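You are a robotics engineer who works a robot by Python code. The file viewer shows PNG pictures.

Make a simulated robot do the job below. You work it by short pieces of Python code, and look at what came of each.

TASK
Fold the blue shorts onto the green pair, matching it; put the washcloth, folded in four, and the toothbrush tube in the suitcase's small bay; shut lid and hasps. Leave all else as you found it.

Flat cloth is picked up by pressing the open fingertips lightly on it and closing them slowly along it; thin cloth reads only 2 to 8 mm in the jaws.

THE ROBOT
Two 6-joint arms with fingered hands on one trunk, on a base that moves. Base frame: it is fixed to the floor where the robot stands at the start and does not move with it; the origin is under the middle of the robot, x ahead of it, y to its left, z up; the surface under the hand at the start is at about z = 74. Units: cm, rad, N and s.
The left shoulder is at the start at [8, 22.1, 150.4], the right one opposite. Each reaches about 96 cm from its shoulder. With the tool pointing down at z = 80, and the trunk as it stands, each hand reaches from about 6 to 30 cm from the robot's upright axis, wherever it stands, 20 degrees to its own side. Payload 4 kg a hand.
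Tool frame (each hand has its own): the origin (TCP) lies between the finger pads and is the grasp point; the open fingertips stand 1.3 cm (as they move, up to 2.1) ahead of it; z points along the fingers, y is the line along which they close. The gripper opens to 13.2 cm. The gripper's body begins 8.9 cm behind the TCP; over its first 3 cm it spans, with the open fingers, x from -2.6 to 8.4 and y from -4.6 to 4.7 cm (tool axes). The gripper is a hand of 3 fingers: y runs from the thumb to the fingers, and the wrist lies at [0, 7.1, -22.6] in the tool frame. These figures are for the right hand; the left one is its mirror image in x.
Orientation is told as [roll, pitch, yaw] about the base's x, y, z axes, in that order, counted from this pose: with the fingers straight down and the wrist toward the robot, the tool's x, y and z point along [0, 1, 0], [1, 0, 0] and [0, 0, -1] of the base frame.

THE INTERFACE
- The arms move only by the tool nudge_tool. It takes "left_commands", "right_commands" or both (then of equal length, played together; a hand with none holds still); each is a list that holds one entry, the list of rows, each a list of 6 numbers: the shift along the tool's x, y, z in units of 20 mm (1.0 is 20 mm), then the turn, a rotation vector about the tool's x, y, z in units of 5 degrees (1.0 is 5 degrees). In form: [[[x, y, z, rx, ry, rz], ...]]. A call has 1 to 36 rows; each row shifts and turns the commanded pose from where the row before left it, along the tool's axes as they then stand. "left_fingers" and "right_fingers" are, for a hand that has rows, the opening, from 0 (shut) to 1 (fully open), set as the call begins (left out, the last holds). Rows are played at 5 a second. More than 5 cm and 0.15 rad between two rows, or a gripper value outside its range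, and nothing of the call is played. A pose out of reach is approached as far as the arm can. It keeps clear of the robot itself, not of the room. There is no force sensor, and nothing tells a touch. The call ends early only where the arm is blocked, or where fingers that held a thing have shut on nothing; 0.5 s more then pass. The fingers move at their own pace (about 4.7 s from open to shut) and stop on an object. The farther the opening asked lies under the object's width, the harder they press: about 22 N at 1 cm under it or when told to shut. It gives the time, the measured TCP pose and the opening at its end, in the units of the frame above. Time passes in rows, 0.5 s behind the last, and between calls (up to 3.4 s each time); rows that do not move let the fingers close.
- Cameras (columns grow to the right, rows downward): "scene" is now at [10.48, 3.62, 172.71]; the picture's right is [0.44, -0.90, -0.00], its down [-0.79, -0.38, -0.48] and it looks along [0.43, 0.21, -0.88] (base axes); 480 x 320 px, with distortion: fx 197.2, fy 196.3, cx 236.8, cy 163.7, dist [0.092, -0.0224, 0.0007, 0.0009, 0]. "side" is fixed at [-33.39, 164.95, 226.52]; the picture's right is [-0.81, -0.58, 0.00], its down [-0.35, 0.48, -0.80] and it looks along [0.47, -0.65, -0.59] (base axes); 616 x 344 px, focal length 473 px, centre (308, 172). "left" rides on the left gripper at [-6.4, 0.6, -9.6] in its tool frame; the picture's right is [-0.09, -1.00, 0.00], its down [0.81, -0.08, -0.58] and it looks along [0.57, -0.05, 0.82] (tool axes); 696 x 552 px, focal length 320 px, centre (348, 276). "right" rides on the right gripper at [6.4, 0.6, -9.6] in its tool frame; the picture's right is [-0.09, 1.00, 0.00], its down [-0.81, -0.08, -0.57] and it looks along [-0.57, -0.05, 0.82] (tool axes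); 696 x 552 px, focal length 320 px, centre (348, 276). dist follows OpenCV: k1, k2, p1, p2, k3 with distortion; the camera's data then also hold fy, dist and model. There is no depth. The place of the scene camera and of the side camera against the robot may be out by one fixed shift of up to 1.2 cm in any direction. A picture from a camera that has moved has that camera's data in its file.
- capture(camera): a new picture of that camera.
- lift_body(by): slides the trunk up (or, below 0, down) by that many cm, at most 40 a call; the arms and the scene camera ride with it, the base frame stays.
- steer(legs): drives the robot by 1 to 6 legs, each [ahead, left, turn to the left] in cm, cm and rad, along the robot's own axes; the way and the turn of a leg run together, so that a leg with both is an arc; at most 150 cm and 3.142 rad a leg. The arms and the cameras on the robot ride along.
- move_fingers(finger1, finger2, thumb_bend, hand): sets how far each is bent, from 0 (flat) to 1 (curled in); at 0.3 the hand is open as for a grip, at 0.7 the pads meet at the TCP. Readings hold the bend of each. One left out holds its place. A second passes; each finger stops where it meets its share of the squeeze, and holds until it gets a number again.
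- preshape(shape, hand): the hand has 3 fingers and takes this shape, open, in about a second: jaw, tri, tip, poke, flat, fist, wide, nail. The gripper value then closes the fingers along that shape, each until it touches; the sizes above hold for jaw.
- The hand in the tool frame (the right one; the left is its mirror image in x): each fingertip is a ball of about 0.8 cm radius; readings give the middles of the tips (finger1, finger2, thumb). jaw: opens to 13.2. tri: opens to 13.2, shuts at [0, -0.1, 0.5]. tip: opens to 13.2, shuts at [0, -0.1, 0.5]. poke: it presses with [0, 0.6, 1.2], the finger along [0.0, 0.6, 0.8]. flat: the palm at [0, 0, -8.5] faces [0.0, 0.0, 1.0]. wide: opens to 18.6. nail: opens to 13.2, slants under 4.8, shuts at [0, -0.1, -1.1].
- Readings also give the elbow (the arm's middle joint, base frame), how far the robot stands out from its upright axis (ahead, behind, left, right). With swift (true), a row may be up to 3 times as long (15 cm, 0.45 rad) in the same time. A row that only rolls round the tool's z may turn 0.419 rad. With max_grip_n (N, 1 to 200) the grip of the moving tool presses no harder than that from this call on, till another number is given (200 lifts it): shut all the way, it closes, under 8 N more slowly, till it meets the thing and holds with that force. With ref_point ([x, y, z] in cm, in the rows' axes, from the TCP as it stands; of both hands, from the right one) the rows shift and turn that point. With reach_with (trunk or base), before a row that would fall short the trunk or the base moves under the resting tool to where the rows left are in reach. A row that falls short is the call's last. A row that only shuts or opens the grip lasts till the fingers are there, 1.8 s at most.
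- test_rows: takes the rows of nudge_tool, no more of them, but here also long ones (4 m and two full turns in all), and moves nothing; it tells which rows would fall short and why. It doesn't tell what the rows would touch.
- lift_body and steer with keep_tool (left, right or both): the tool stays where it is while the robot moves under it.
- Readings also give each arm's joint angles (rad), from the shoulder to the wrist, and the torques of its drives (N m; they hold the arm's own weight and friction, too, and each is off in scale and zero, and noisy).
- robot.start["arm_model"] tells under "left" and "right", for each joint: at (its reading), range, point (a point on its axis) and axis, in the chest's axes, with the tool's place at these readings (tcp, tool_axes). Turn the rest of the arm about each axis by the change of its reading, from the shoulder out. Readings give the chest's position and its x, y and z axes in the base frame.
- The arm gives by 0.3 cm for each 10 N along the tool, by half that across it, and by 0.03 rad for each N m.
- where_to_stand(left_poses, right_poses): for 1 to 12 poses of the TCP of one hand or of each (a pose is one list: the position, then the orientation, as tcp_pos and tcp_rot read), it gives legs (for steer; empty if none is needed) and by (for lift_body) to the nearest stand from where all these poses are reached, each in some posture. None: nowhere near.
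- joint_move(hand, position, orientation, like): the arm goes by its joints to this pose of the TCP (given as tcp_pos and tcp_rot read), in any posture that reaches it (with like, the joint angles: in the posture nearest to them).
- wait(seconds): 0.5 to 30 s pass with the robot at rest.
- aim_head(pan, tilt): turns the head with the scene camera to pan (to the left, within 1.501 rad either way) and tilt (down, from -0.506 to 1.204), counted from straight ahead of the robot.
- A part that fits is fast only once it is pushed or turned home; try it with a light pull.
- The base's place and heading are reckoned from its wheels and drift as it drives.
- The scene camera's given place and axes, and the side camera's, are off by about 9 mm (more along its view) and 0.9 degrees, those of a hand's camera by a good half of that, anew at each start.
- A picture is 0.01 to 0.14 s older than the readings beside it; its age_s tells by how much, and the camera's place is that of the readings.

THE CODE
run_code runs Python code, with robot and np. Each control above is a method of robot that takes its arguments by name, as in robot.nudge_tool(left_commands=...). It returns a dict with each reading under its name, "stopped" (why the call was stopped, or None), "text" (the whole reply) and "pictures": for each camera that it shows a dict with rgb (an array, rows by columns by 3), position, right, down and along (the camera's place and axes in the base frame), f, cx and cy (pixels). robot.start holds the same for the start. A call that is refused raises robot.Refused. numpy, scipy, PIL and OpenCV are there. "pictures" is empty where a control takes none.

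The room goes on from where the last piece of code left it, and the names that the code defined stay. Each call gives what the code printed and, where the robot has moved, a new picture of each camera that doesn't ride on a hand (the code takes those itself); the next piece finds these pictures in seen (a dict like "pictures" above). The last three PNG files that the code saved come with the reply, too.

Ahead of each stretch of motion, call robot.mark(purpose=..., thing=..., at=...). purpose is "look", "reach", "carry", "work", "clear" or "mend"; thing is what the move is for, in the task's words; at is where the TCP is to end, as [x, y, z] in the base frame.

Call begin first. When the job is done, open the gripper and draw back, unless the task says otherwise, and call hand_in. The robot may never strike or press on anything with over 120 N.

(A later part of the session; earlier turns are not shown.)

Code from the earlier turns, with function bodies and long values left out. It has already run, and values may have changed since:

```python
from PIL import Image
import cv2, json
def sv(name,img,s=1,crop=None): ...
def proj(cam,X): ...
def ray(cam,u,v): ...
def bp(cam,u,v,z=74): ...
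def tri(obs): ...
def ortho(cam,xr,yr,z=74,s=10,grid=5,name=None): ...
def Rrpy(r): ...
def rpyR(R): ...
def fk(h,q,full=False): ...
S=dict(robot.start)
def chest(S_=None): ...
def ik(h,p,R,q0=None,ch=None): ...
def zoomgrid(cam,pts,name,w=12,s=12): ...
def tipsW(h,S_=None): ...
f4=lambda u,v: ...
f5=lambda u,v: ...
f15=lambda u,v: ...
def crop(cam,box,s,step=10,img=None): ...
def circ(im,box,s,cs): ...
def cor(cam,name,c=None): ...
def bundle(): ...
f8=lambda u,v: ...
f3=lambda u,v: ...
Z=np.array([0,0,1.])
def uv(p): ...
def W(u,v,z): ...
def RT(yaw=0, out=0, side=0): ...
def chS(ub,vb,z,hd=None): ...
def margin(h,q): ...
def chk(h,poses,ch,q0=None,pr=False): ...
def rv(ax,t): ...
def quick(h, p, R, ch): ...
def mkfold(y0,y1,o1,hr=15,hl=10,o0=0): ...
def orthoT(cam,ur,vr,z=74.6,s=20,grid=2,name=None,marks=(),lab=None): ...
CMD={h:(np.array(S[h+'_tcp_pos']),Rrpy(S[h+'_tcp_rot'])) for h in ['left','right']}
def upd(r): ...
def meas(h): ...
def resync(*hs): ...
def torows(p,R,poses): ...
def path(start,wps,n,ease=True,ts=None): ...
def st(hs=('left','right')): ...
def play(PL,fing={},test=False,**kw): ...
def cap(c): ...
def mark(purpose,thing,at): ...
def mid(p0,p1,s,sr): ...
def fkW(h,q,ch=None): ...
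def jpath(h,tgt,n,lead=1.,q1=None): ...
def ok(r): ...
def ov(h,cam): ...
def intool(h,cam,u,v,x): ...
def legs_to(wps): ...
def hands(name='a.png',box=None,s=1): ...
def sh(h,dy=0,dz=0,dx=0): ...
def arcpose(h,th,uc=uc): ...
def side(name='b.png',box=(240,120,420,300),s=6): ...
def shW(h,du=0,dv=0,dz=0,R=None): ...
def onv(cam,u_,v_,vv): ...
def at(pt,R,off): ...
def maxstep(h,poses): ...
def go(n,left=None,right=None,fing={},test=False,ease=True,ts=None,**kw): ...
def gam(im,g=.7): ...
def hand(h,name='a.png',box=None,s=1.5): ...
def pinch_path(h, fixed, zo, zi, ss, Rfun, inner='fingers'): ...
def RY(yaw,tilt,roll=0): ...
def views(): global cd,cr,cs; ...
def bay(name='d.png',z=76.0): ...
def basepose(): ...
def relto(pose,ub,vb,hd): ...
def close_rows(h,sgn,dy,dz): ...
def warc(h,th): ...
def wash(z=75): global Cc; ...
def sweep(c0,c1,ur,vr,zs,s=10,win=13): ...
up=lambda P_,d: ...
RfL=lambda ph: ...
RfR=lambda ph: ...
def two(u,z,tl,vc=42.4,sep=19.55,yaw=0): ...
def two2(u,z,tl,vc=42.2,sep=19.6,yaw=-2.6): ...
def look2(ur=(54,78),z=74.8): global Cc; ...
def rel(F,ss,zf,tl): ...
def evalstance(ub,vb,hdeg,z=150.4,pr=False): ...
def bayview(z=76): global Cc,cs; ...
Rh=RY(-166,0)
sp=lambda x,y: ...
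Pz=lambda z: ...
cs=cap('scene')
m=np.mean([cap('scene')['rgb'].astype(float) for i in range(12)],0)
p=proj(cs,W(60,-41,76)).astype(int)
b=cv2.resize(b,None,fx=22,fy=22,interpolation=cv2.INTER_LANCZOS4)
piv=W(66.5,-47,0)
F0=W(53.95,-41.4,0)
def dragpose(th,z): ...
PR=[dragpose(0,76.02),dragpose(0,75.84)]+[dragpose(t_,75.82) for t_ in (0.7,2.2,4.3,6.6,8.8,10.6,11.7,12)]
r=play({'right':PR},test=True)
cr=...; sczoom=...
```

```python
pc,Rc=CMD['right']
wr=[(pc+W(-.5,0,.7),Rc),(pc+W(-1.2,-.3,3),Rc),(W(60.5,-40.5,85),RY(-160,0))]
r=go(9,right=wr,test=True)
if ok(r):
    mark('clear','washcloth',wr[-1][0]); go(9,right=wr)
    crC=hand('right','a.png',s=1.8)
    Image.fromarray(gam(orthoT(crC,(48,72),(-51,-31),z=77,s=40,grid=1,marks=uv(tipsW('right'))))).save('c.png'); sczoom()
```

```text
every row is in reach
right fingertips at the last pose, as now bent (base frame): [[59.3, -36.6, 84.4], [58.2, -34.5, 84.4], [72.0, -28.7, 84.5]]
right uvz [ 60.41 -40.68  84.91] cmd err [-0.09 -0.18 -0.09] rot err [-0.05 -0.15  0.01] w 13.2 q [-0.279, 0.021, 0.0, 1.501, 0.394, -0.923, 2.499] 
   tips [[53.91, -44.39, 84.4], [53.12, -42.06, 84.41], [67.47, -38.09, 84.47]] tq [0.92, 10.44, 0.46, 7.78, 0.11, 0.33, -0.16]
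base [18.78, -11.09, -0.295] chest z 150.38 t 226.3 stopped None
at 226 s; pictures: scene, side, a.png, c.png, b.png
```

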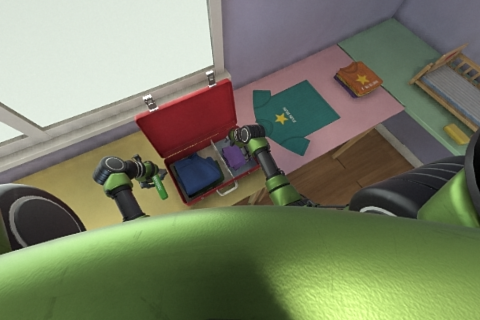

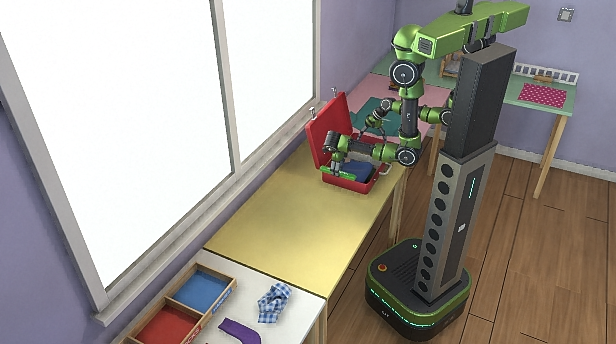

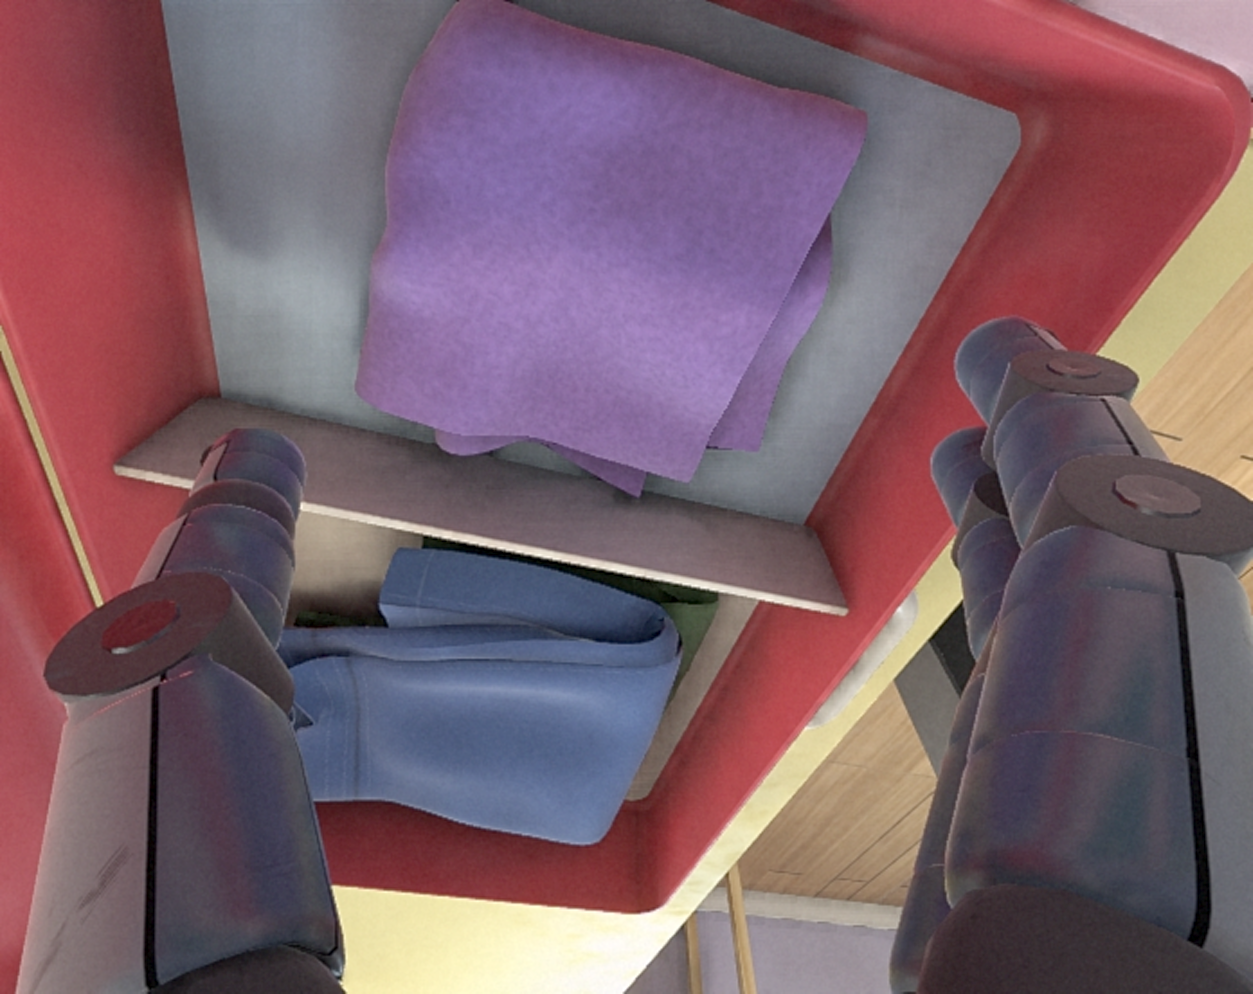

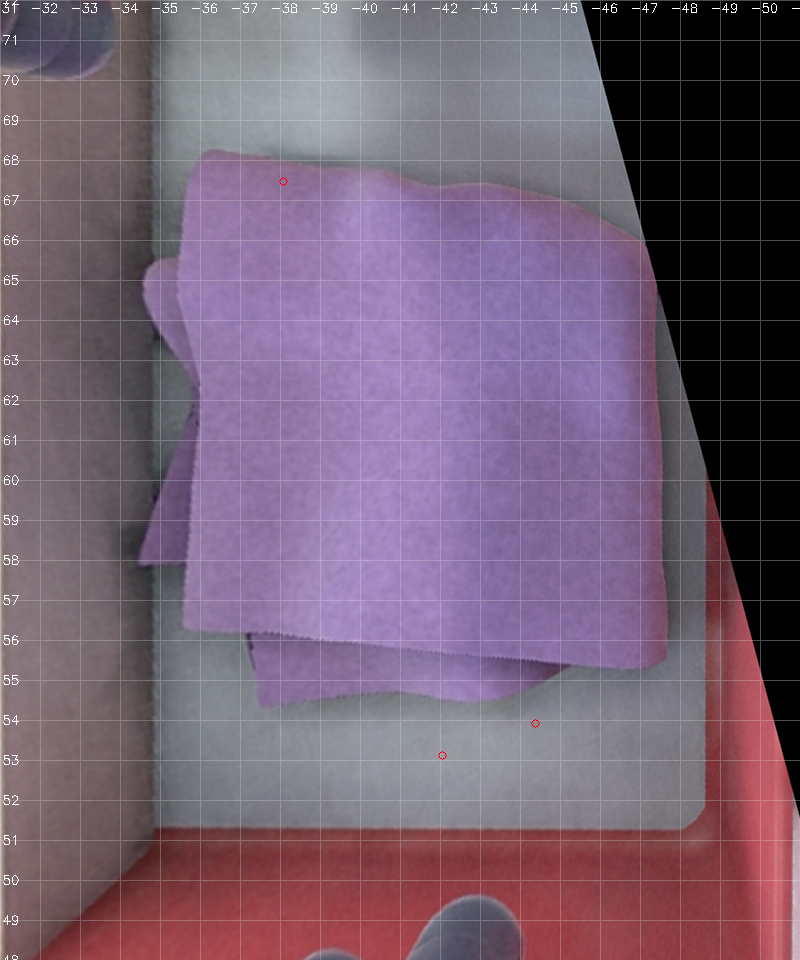

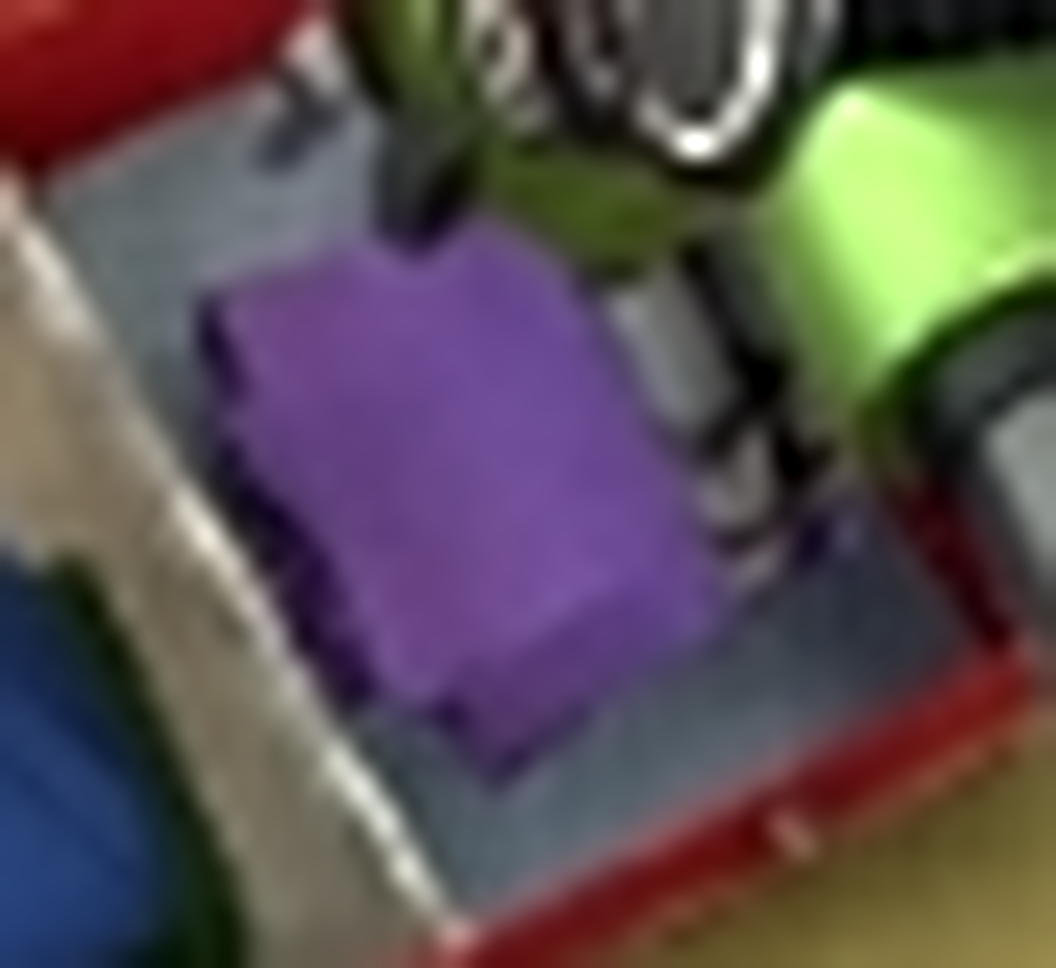

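```python
wr=[(W(56,-45.5,89.5),RY(-120,4)),(W(48,-52,90.5),RY(-60,22)),(W(40.5,-51,88),RY(0,40))]
PR=path(CMD['right'],wr,27)
wl=[(W(62.3,-18,87.3),RY(90,0)),(W(61.6,-37,85.5),RY(90,0)),(W(61.5,-41.2,82.3),RY(90,0))]
PLf=[CMD['left']]*12+path(CMD['left'],wl,18); PR=PR+[PR[-1]]*3
print(maxstep('right',PR),maxstep('left',PLf))
for i in range(12,30,2): print(i,uv(PLf[i][0]),uv(PR[i][0]))
r=play({'left':PLf,'right':PR},test=True)
```

```text
(np.float64(1.8344793224236682), np.float64(0.1705011209782103)) (np.float64(3.7387448652188073), np.float64(0.0019745488818764404))
12 [63.07 -2.55 87.55] [ 51.15 -50.53  90.33]
14 [62.93 -5.04 87.54] [ 48.66 -51.98  90.49]
16 [62.72 -9.1  87.49] [ 46.51 -51.8   90.37]
18 [ 62.44 -14.96  87.37] [ 44.63 -51.55  89.89]
20 [ 62.13 -22.05  87.16] [ 43.1  -51.35  89.3 ]
22 [ 61.85 -29.31  86.65] [ 41.96 -51.2   88.76]
24 [ 61.66 -35.02  85.89] [ 41.14 -51.09  88.34]
26 [ 61.56 -38.55  84.75] [ 40.5 -51.   88. ]
28 [ 61.51 -40.49  82.99] [ 40.5 -51.   88. ]
right hand would fall short: row 27, 28, 29, 30 (row 27: the arm would meet the robot's body; short by 0.3 cm and 0.035 rad; the last pose is in reach with the trunk moved by 5.0 cm; with reach_with the robot looks for a place from which the rows are in reach)
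left fingertips at the last pose, as now bent (base frame): [[67.3, -30.4, 81.9], [64.9, -30.8, 81.9], [66.7, -34.8, 82.0]]
right fingertips at the last pose, as now bent (base frame): [[52.7, -43.3, 92.3], [53.0, -45.6, 92.3], [41.5, -46.0, 82.8]]
at 226 s; pictures: scene, side
```

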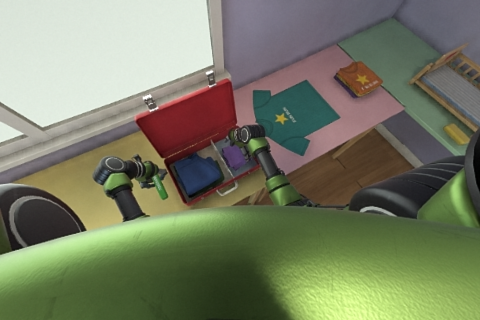

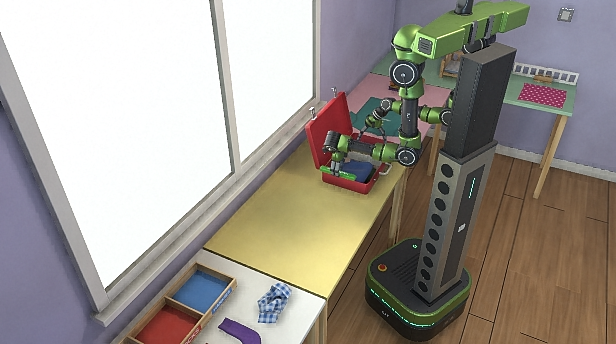

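```python
wr=[(W(56.5,-45,89),RY(-120,4)),(W(50,-50.5,89.5),RY(-62,20)),(W(44,-49,87),RY(-8,32))]
PR=path(CMD['right'],wr,31)
PLf=[CMD['left']]*13+path(CMD['left'],wl,18)
print(maxstep('right',PR),maxstep('left',PLf))
r=play({'left':PLf,'right':PR},test=True)
if ok(r) and maxstep('right',PR)[1]<.149:
    mark('carry','toothbrush tube',W(61.5,-41.2,78.5)); play({'left':PLf,'right':PR},fing={'right':0})
    Cc=hands(); sczoom()
    Image.fromarray(gam(orthoT(Cc['left'],(46,76),(-52,-30),z=77.5,s=32,grid=1,marks=uv(tipsW('left'))))).save('c.png')
```

```text
(np.float64(1.3046112525959601), np.float64(0.13988907319466662)) (np.float64(3.7387448652188073), np.float64(0.0019745488818764404))
every row is in reach
left fingertips at the last pose, as now bent (base frame): [[67.3, -30.4, 81.9], [64.9, -30.8, 81.9], [66.7, -34.8, 82.0]]
right fingertips at the last pose, as now bent (base frame): [[56.6, -41.6, 90.4], [56.6, -44.0, 90.4], [43.9, -42.7, 82.6]]
left uvz [ 61.37 -41.32  82.29] cmd err [-0.13 -0.12 -0.01] rot err [ 0.23  0.03 -0.01] w 2.81 q [-0.504, 0.26, 0.0, 1.122, 0.525, -0.862, 2.264] 
   tips [[62.56, -39.22, 81.85], [60.12, -39.21, 81.92], [61.42, -43.42, 81.98]] tq [0.08, 10.97, -0.69, 9.83, 0.49, 0.38, -0.02]
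right uvz [ 43.88 -49.24  86.9 ] cmd err [-0.12 -0.24 -0.1 ] rot err [0.   0.2  0.13] w 0.0 q [0.026, -0.344, 0.0, 1.911, -0.045, -1.702, -0.321] 
   tips [[44.58, -48.22, 86.63], [44.22, -50.63, 86.72], [43.46, -49.16, 86.24]] tq [-0.13, 2.76, -0.17, 7.05, -0.05, -0.05, -0.12]
base [18.78, -11.09, -0.295] chest z 150.38 t 233.6 stopped None
at 234 s; pictures: scene, side, a.png, b.png, c.png
```

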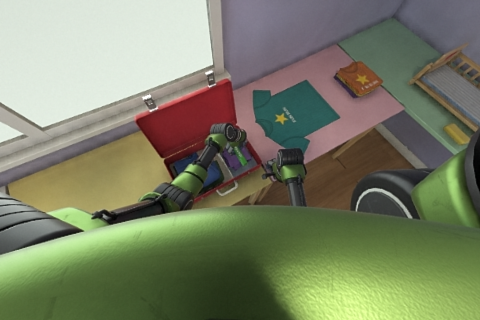

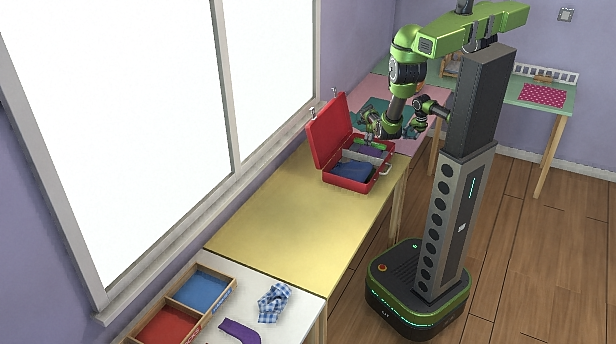

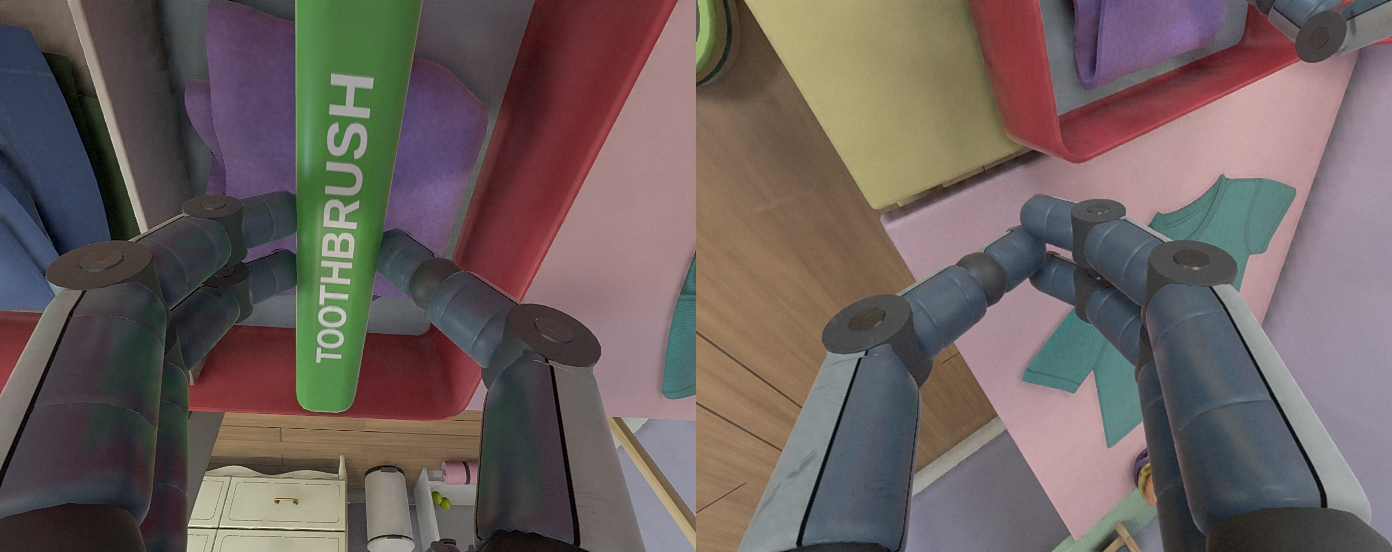

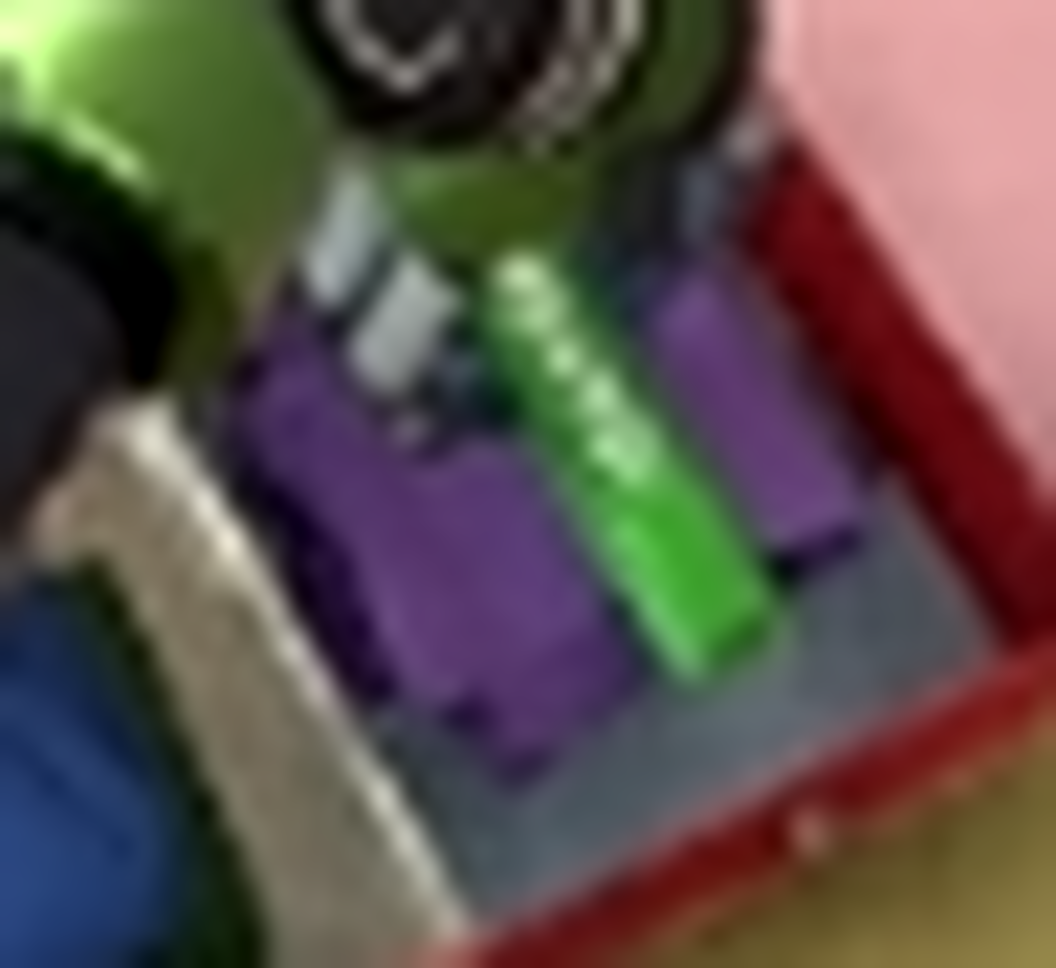

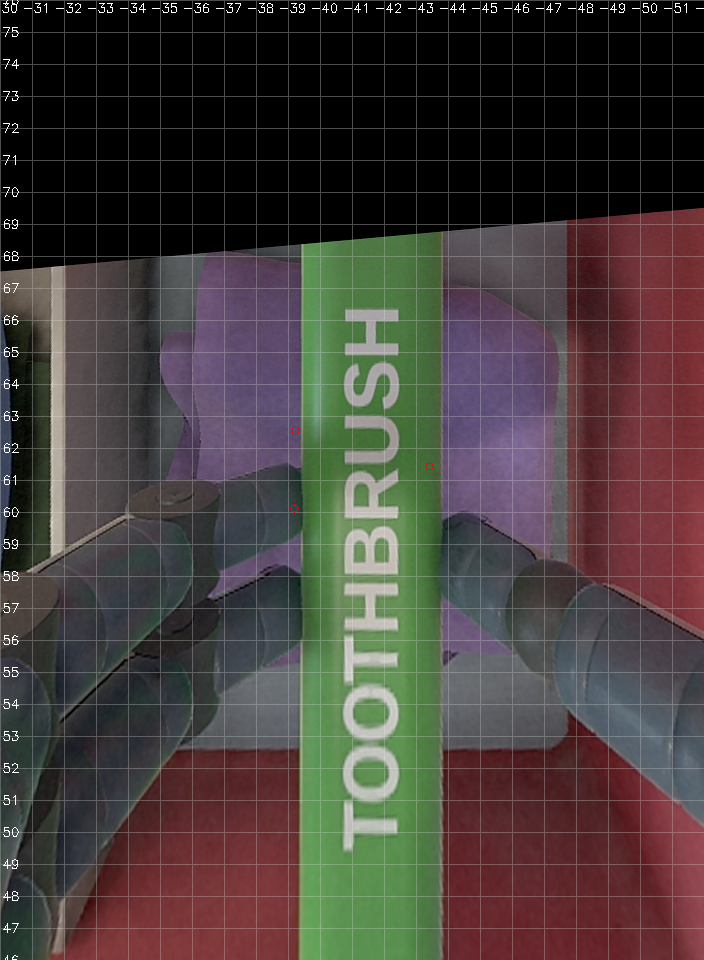

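```python
D=(W(61.5,-41.0,78.45),RY(90,0))
r=go(6,left=[D],test=True)
if ok(r):
    go(6,left=[D]); Cc=hands(); sczoom()
```

```text
every row is in reach
left fingertips at the last pose, as now bent (base frame): [[67.3, -30.2, 78.1], [64.9, -30.5, 78.1], [66.7, -34.5, 78.2]]
left uvz [ 61.48 -41.04  78.53] cmd err [-0.02 -0.04  0.08] rot err [ 0.23  0.03 -0.01] w 2.81 q [-0.499, 0.304, 0.0, 0.941, 0.599, -0.749, 2.157] 
   tips [[62.67, -38.94, 78.09], [60.23, -38.93, 78.16], [61.46, -42.99, 78.23]] tq [-0.29, 10.63, -0.61, 7.39, 0.31, 0.29, -0.02]
base [18.78, -11.09, -0.295] chest z 150.39 t 235.4 stopped None
at 235 s; pictures: scene, side, a.png, b.png
```

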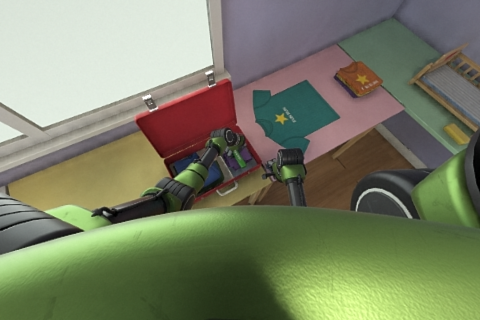

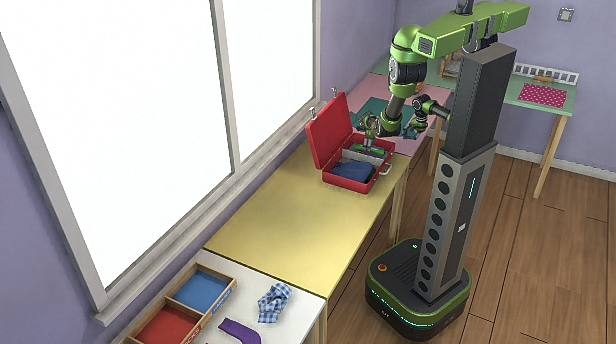

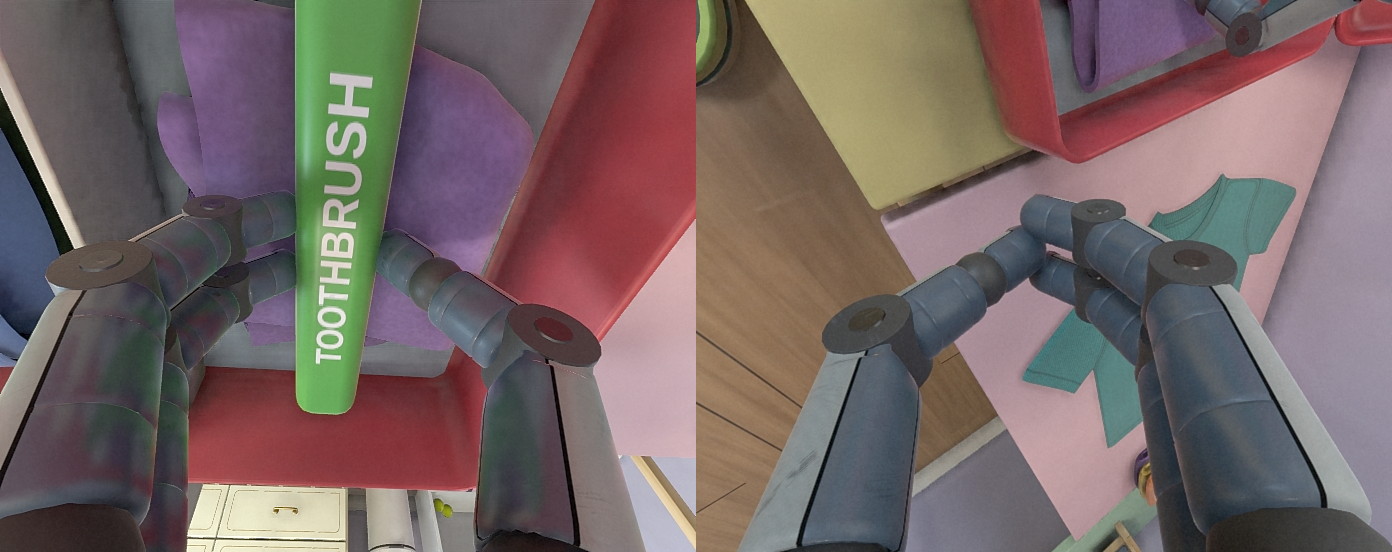

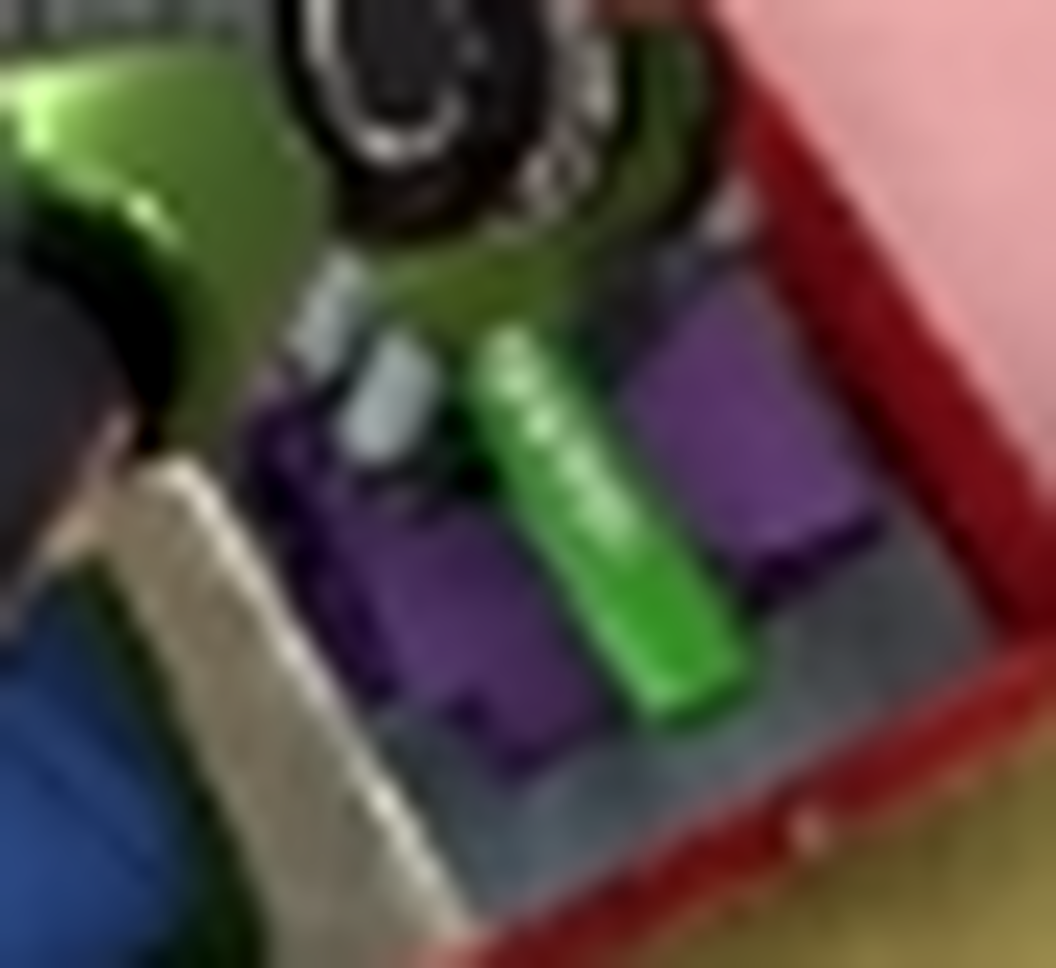

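```python
cs=cap('scene'); cd=cap('side')
cs['rgb']=np.mean([cap('scene')['rgb'].astype(float) for i in range(8)],0).astype(np.uint8)
cd['rgb']=np.mean([cap('side')['rgb'].astype(float) for i in range(8)],0).astype(np.uint8)
def lidpt(r_,t_,v_,th,H=(74.75,80.7)):
    c,s_=np.cos(np.radians(th)),np.sin(np.radians(th))
    return W(H[0]-r_*c+t_*s_,v_,H[1]+r_*s_+t_*c)
def drawlid(c,box,s,th,L=25.8,T=2.5,H=(74.75,80.7),vs=(-7.0,-49.8)):
    im=cv2.resize(np.ascontiguousarray(c['rgb'][box[1]:box[3],box[0]:box[2]]),None,fx=s,fy=s,interpolation=cv2.INTER_CUBIC)
    f=lambda X:tuple(((proj(c,X)-box[:2]+.5)*s).astype(int).tolist())
    def seg(A,B,col):
        pts=[A+(B-A)*k for k in np.linspace(0,1,12)]
        pts=[p for p in pts if (p-c['position'])@c['along']>2]
        for p,q in zip(pts[:-1],pts[1:]): cv2.line(im,f(p),f(q),col,1)
    for t_,col in((0,(0,255,0)),(T,(0,255,255))):
        P_=[lidpt(0,t_,vs[0],th,H),lidpt(L,t_,vs[0],th,H),lidpt(L,t_,vs[1],th,H),lidpt(0,t_,vs[1],th,H)]
        for i in range(4): seg(P_[i],P_[(i+1)%4],col)
    return im
Image.fromarray(drawlid(cs,np.array([125,60,275,215]),7,106)).save('a.png')
Image.fromarray(drawlid(cd,np.array([295,80,405,200]),9,106)).save('b.png')
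def toolpt(h,px,xp):
    sg=1 if h=='right' else -1
    o=np.array([6.4*sg,.6,-9.6]); c=cap(h); p_,R_=meas(h)
    d=R_.T@ray(c,*px); o=R_.T@(c['position']-p_)
    return o+d*(xp*sg-o[0])/d[0]
for w_,h,pts in [(5.6,'left',[(57,270),(163,204),(592,343)]),(4.0,'left',[(80,265),(191,205),(577,337)]),(0,'left',[(172,259),(269,208),(511,320)])]:
    print(w_,[toolpt(h,p_,x_).round(2) for p_,x_ in zip(pts,(2.35,2.15,1.15))])
```

```text
5.6 [array([-2.35,  4.59, -5.34]), array([-2.15,  4.4 , -2.05]), array([-1.15, -5.58, -5.11])]
4.0 [array([-2.35,  4.34, -5.15]), array([-2.15,  3.73, -1.97]), array([-1.15, -5.34, -4.95])]
0 [array([-2.35,  2.97, -4.78]), array([-2.15,  1.79, -1.78]), array([-1.15, -4.05, -4.53])]
at 235 s; pictures: a.png, b.png
```

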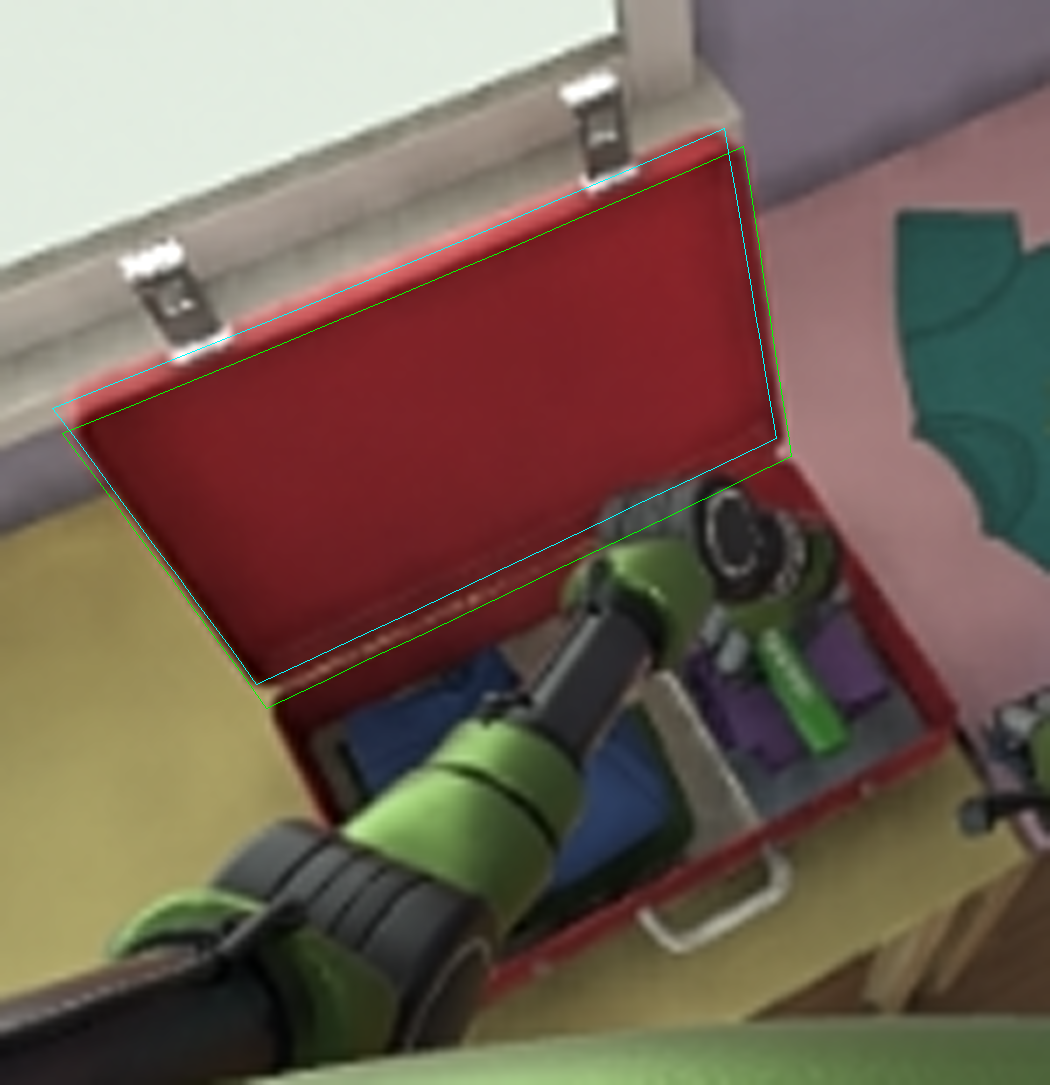

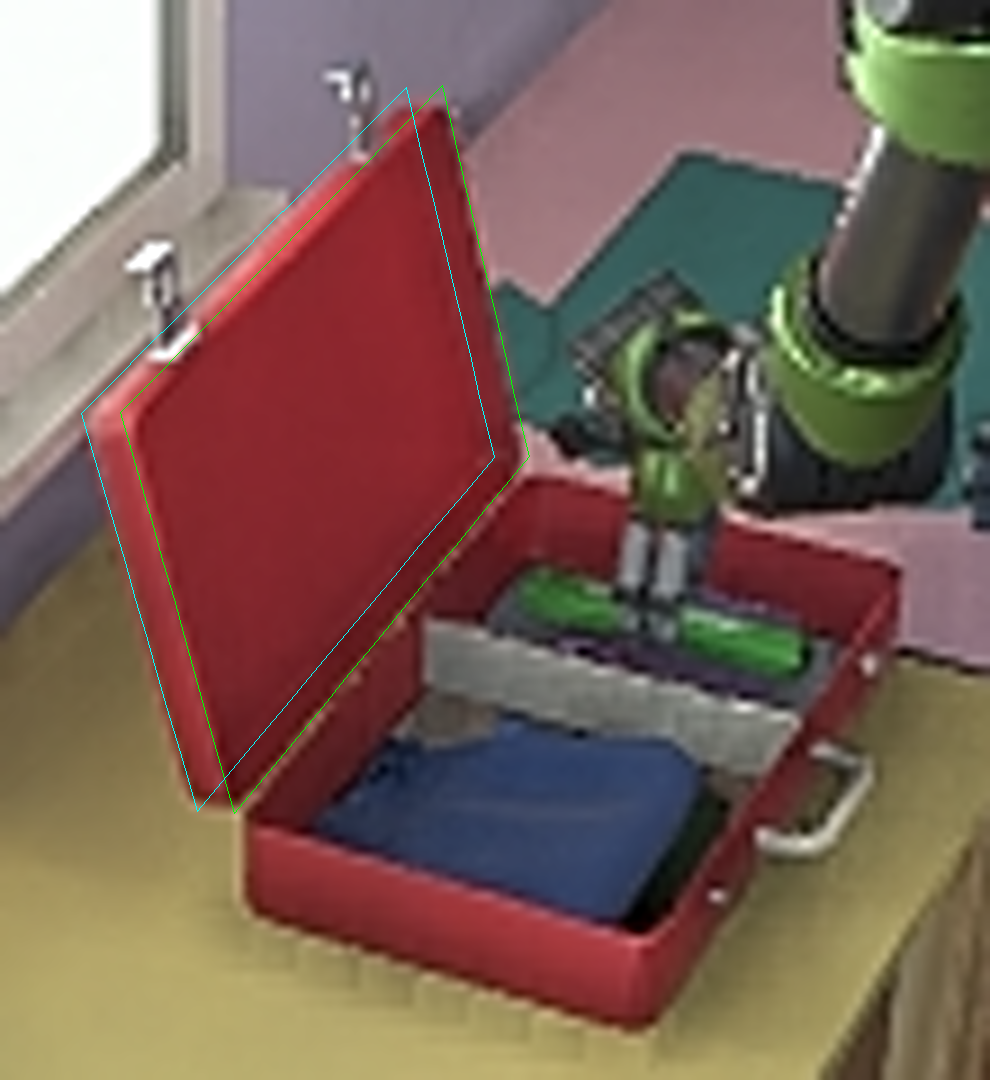

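```python
from scipy.optimize import brentq
H0=np.array([74.75,80.7]); LL=25.8; TT=2.5
def fr(th): c,s_=np.cos(np.radians(th)),np.sin(np.radians(th)); return np.array([-c,s_]),np.array([s_,c])
def lidcloud(th,H=None,L=None):
    H=H0 if H is None else H; L=LL if L is None else L
    d,n=fr(th); rr=.7
    P_=[(r_,TT) for r_ in np.arange(8,L-rr,.1)]+[(r_,TT-.35) for r_ in np.arange(8,L-.35,.1)]
    P_+=[(L-rr+rr*np.sin(k),TT-rr+rr*np.cos(k)) for k in np.linspace(0,np.pi/2,10)]
    P_+=[(L,t_) for t_ in np.arange(0,TT-rr,.1)]+[(L-.4,t_) for t_ in np.arange(0,TT-.35,.1)]+[(L-.2,0)]
    P_=np.array(P_); return H+P_[:,:1]*d+P_[:,1:]*n
def digits(s):
    f=np.array([[s/2,.52],[np.interp(s,[1.5,5.7,7.3,14.9],[1.8,3.75,4.4,7.4]),-2.0],[np.interp(s,[1.5,5.7,7.3,14.9],[3.0,4.4,4.7,6.5]),-5.2]])
    t=np.array([[-s/2,.4],[np.interp(s,[1.5,5.7,7.3,14.9],[-4.05,-5.35,-5.6,-7]),-5.0]])
    return f,t
def w2(tcp,tau,yz): 
    c,s_=np.cos(np.radians(tau)),np.sin(np.radians(tau)); return tcp+yz[...,:1]*np.array([c,s_])+yz[...,1:]*np.array([s_,-c])
def segd(P_,line,r0=.8,r1=.95):
    m=9
    for k,(A,B) in enumerate(zip(line[:-1],line[1:])):
        e=B-A; t=np.clip((P_-A)@e/(e@e),0,1); m=min(m,(np.linalg.norm(P_-A-t[:,None]*e,axis=1)-(r0+(r1-r0)*np.minimum(1,t*np.linalg.norm(e)/2.5+k))).min())
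    return m
def cage(th,tau,s,rf,gap=.05):
    d,n=fr(th); f,t=digits(s); C=lidcloud(th)
    tcp=lambda tf:H0+rf*d+tf*n-w2(np.zeros(2),tau,f[0])
    tf=brentq(lambda x:segd(C,w2(tcp(x),tau,f))-gap,3.1,9); T_=tcp(tf)
    g0=segd(C,w2(T_,tau,t)); tt=th
    while tt>-1 and segd(lidcloud(tt),w2(T_,tau,t))>0: tt-=.25
    tp=w2(T_,tau,t[0])-H0
    return T_,dict(tf=round(tf,2),thumbgap=round(g0,2),rest=tt,thumb_r=round(tp@d,1),thumb=(tp+H0).round(2))
for th,tau,s,rf in [(106,45,8.5,24.2),(98,46,8.5,24.1),(90,47,8.5,24),(90,47,6.5,24),(82,48,6.5,24),(70,48,6.5,24),(60,48,6.5,24),(50,48,6.5,24),(40,48,6.5,23.2),(30,48,6.5,22),(20,48,6.5,21),(12,48,6.5,20.2),(7,48,6.5,19.8),(5,48,6.5,19.8)]:
    T_,i=cage(th,tau,s,rf); print(th,T_.round(2),i)
```

```text
106 [83.39 99.79] {'tf': 5.56, 'thumbgap': np.float64(0.02), 'rest': 105.75, 'thumb_r': np.float64(16.8), 'thumb': array([80.67, 96.5 ])}
98 [ 79.7  101.18] {'tf': 4.97, 'thumbgap': np.float64(1.47), 'rest': 93.0, 'thumb_r': np.float64(17.3), 'thumb': array([77.04, 97.84])}
90 [ 76.01 101.95] {'tf': 4.54, 'thumbgap': np.float64(2.69), 'rest': 81.25, 'thumb_r': np.float64(17.9), 'thumb': array([73.41, 98.57])}
90 [ 76.48 102.68] {'tf': 4.33, 'thumbgap': np.float64(1.54), 'rest': 85.25, 'thumb_r': np.float64(19.3), 'thumb': array([ 74.56, 100.03])}
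82 [ 72.84 102.96] {'tf': 4.03, 'thumbgap': np.float64(2.38), 'rest': 75.0, 'thumb_r': np.float64(19.9), 'thumb': array([ 70.96, 100.28])}
70 [ 67.41 102.43] {'tf': 3.65, 'thumbgap': np.float64(3.5), 'rest': 60.5, 'thumb_r': np.float64(21.1), 'thumb': array([65.53, 99.75])}
60 [ 63.15 101.12] {'tf': 3.41, 'thumbgap': np.float64(3.43), 'rest': 50.75, 'thumb_r': np.float64(22.1), 'thumb': array([61.27, 98.44])}
50 [59.33 99.17] {'tf': 3.35, 'thumbgap': np.float64(2.96), 'rest': 42.5, 'thumb_r': np.float64(23.2), 'thumb': array([57.45, 96.49])}
40 [56.57 96.11] {'tf': 3.35, 'thumbgap': np.float64(2.75), 'rest': 33.5, 'thumb_r': np.float64(23.5), 'thumb': array([54.69, 93.43])}
30 [54.81 92.53] {'tf': 3.35, 'thumbgap': np.float64(2.4), 'rest': 24.5, 'thumb_r': np.float64(23.5), 'thumb': array([52.93, 89.85])}
20 [53.6  88.96] {'tf': 3.35, 'thumbgap': np.float64(1.71), 'rest': 16.0, 'thumb_r': np.float64(23.5), 'thumb': array([51.72, 86.28])}
12 [53.13 86.11] {'tf': 3.35, 'thumbgap': np.float64(0.95), 'rest': 9.75, 'thumb_r': np.float64(23.6), 'thumb': array([51.25, 83.43])}
7 [52.94 84.37] {'tf': 3.35, 'thumbgap': np.float64(0.44), 'rest': 5.75, 'thumb_r': np.float64(23.6), 'thumb': array([51.07, 81.69])}
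5 [52.76 83.7 ] {'tf': 3.35, 'thumbgap': np.float64(0.27), 'rest': 4.25, 'thumb_r': np.float64(23.8), 'thumb': array([50.88, 81.01])}
at 235 s; pictures: none, as the robot has not moved
```

```python
for th,tau,s,rf in [(106,45,10.5,24.4),(99,46,10.5,24.2),(92,47,10.5,24),(85,48,8.5,24),(78,48,6.5,24)]:
    T_,i=cage(th,tau,s,rf); print(th,T_.round(2),i)
d_,n_=fr(106); f_,t_=digits(10.5)
pre2=H0+27.8*d_-3.0*n_-w2(np.zeros(2),45,f_[0]); print(pre2)
VL=-26
PRE=(W(pre2[0],VL,pre2[1]),RY(0,46))
pc,Rc=CMD['left']
P1=[(pc,Rc),(pc,Rc),(pc+Z*.4,Rc),(pc+Z*1.5,Rc),(pc+Z*3.2,Rc),(pc+Z*5,Rc)]
r=play({'left':P1},test=True)
if ok(r):
    mark('clear','toothbrush tube',P1[-1][0]); play({'left':P1},fing={'left':5.2})
    cl=hand('left','a.png',s=1.6); sczoom()
    wl=[(W(63,-37.5,90),RY(62,16)),(W(67,-31,97),RY(28,36)),PRE]
    r=go(16,left=wl,test=True)
```

```text
106 [83.07 99.18] {'tf': 5.91, 'thumbgap': np.float64(0.64), 'rest': 103.5, 'thumb_r': np.float64(15.3), 'thumb': array([79.64, 95.19])}
99 [ 79.89 100.34] {'tf': 5.44, 'thumbgap': np.float64(2.03), 'rest': 91.5, 'thumb_r': np.float64(15.7), 'thumb': array([76.53, 96.28])}
92 [ 76.72 101.02] {'tf': 5.1, 'thumbgap': np.float64(3.23), 'rest': 80.5, 'thumb_r': np.float64(16.2), 'thumb': array([73.43, 96.91])}
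85 [ 73.75 102.18] {'tf': 4.34, 'thumbgap': np.float64(3.31), 'rest': 74.5, 'thumb_r': np.float64(18.3), 'thumb': array([71.2 , 98.75])}
78 [ 71.   102.92] {'tf': 3.89, 'thumbgap': np.float64(2.79), 'rest': 70.0, 'thumb_r': np.float64(20.3), 'thumb': array([ 69.13, 100.23])}
[ 75.45 104.91]
every row is in reach
left fingertips at the last pose, as now bent (base frame): [[67.3, -30.2, 83.1], [64.9, -30.6, 83.1], [66.6, -34.5, 83.2]]
left uvz [ 61.44 -41.01  83.43] cmd err [-0.06 -0.01 -0.02] rot err [ 0.24 -0.08 -0.01] w 5.29 q [-0.499, 0.243, 0.0, 1.18, 0.511, -0.899, 2.285] 
   tips [[62.63, -37.67, 82.96], [60.19, -37.61, 82.97], [61.45, -44.49, 82.97]] tq [-0.5, 11.73, -0.99, 8.67, 0.24, 0.34, -0.01]
base [18.78, -11.09, -0.295] chest z 150.38 t 237.7 stopped None
every row is in reach
left fingertips at the last pose, as now bent (base frame): [[81.0, -16.6, 107.1], [80.7, -14.2, 107.1], [76.0, -16.1, 102.2]]
at 238 s; pictures: scene, side, a.png, b.png
```

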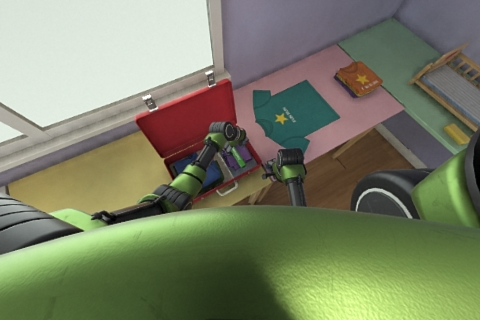

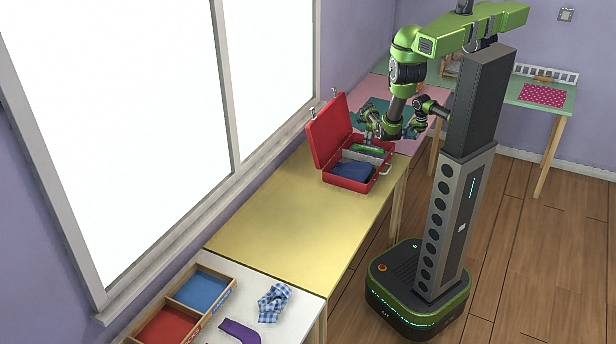

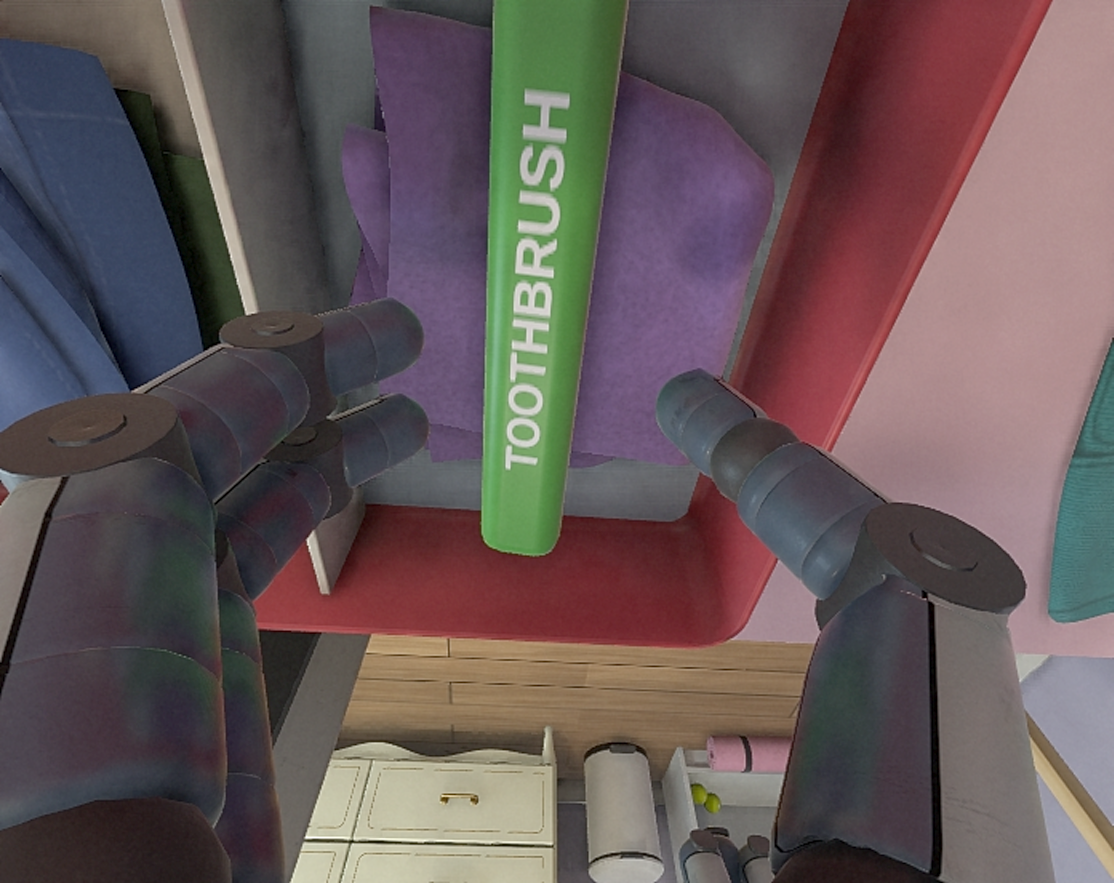

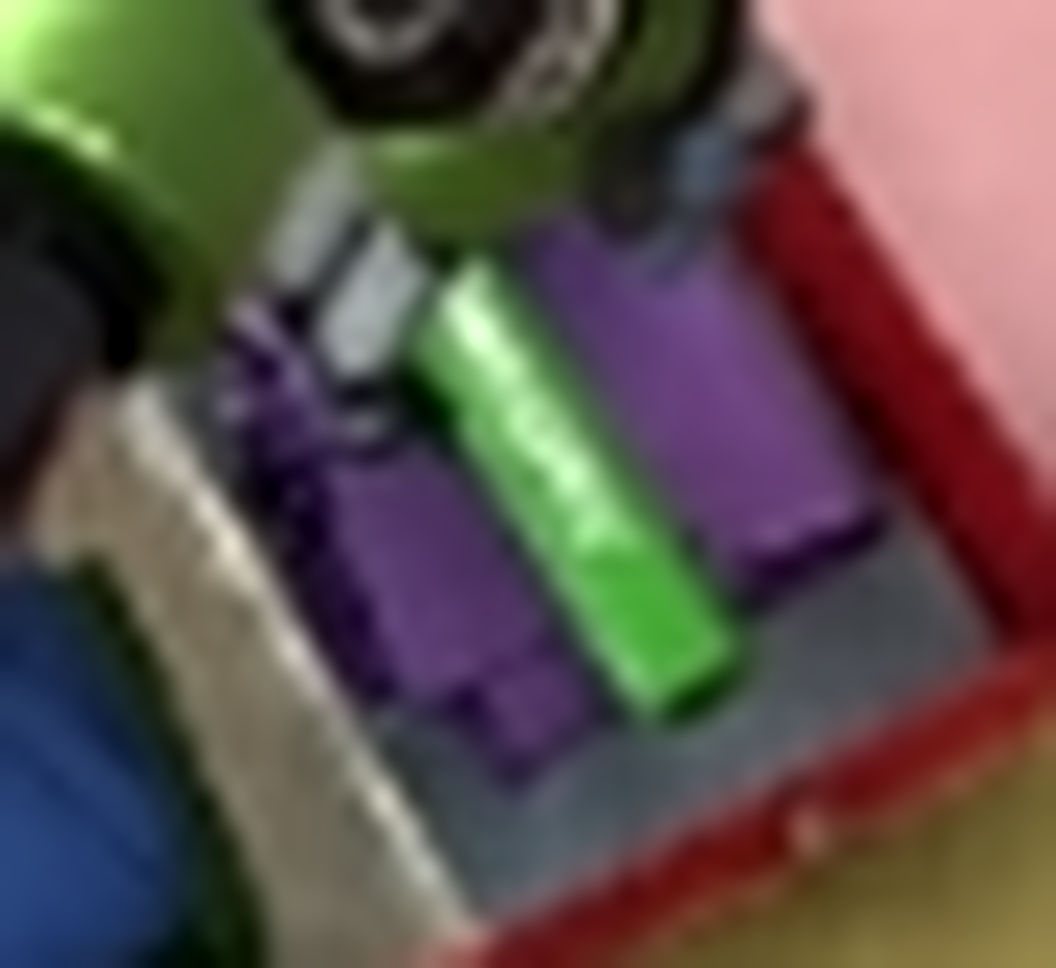

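```python
mark('reach','lid',W(83,VL,99.2)); go(16,left=wl,fing={'left':8.8})
cl=cap('left'); im=drawlid(cl,np.array([0,0,696,552]),1.8,106); Image.fromarray(im).save('a.png')
cd=cap('side'); Image.fromarray(drawlid(cd,np.array([295,70,405,200]),8,106)).save('b.png')
cs=cap('scene'); cs['rgb']=np.mean([cap('scene')['rgb'].astype(float) for i in range(6)],0).astype(np.uint8)
Image.fromarray(gam(orthoT(cs,(42,80),(-52,-4),z=78,s=22,grid=2))).save('c.png')
```

```text
left uvz [ 75.38 -26.02 104.96] cmd err [-0.07 -0.02  0.05] rot err [ 0.1  -0.11  0.29] w 8.69 q [-0.337, 0.152, 0.0, 1.881, -0.082, -1.957, 0.737] 
   tips [[79.34, -27.18, 108.36], [79.34, -24.85, 108.34], [71.99, -26.08, 100.88]] tq [-0.09, 9.85, -0.56, 8.79, -0.28, 0.21, 0.01]
base [18.78, -11.09, -0.295] chest z 150.38 t 242.2 stopped None
at 242 s; pictures: scene, side, a.png, b.png, c.png
```

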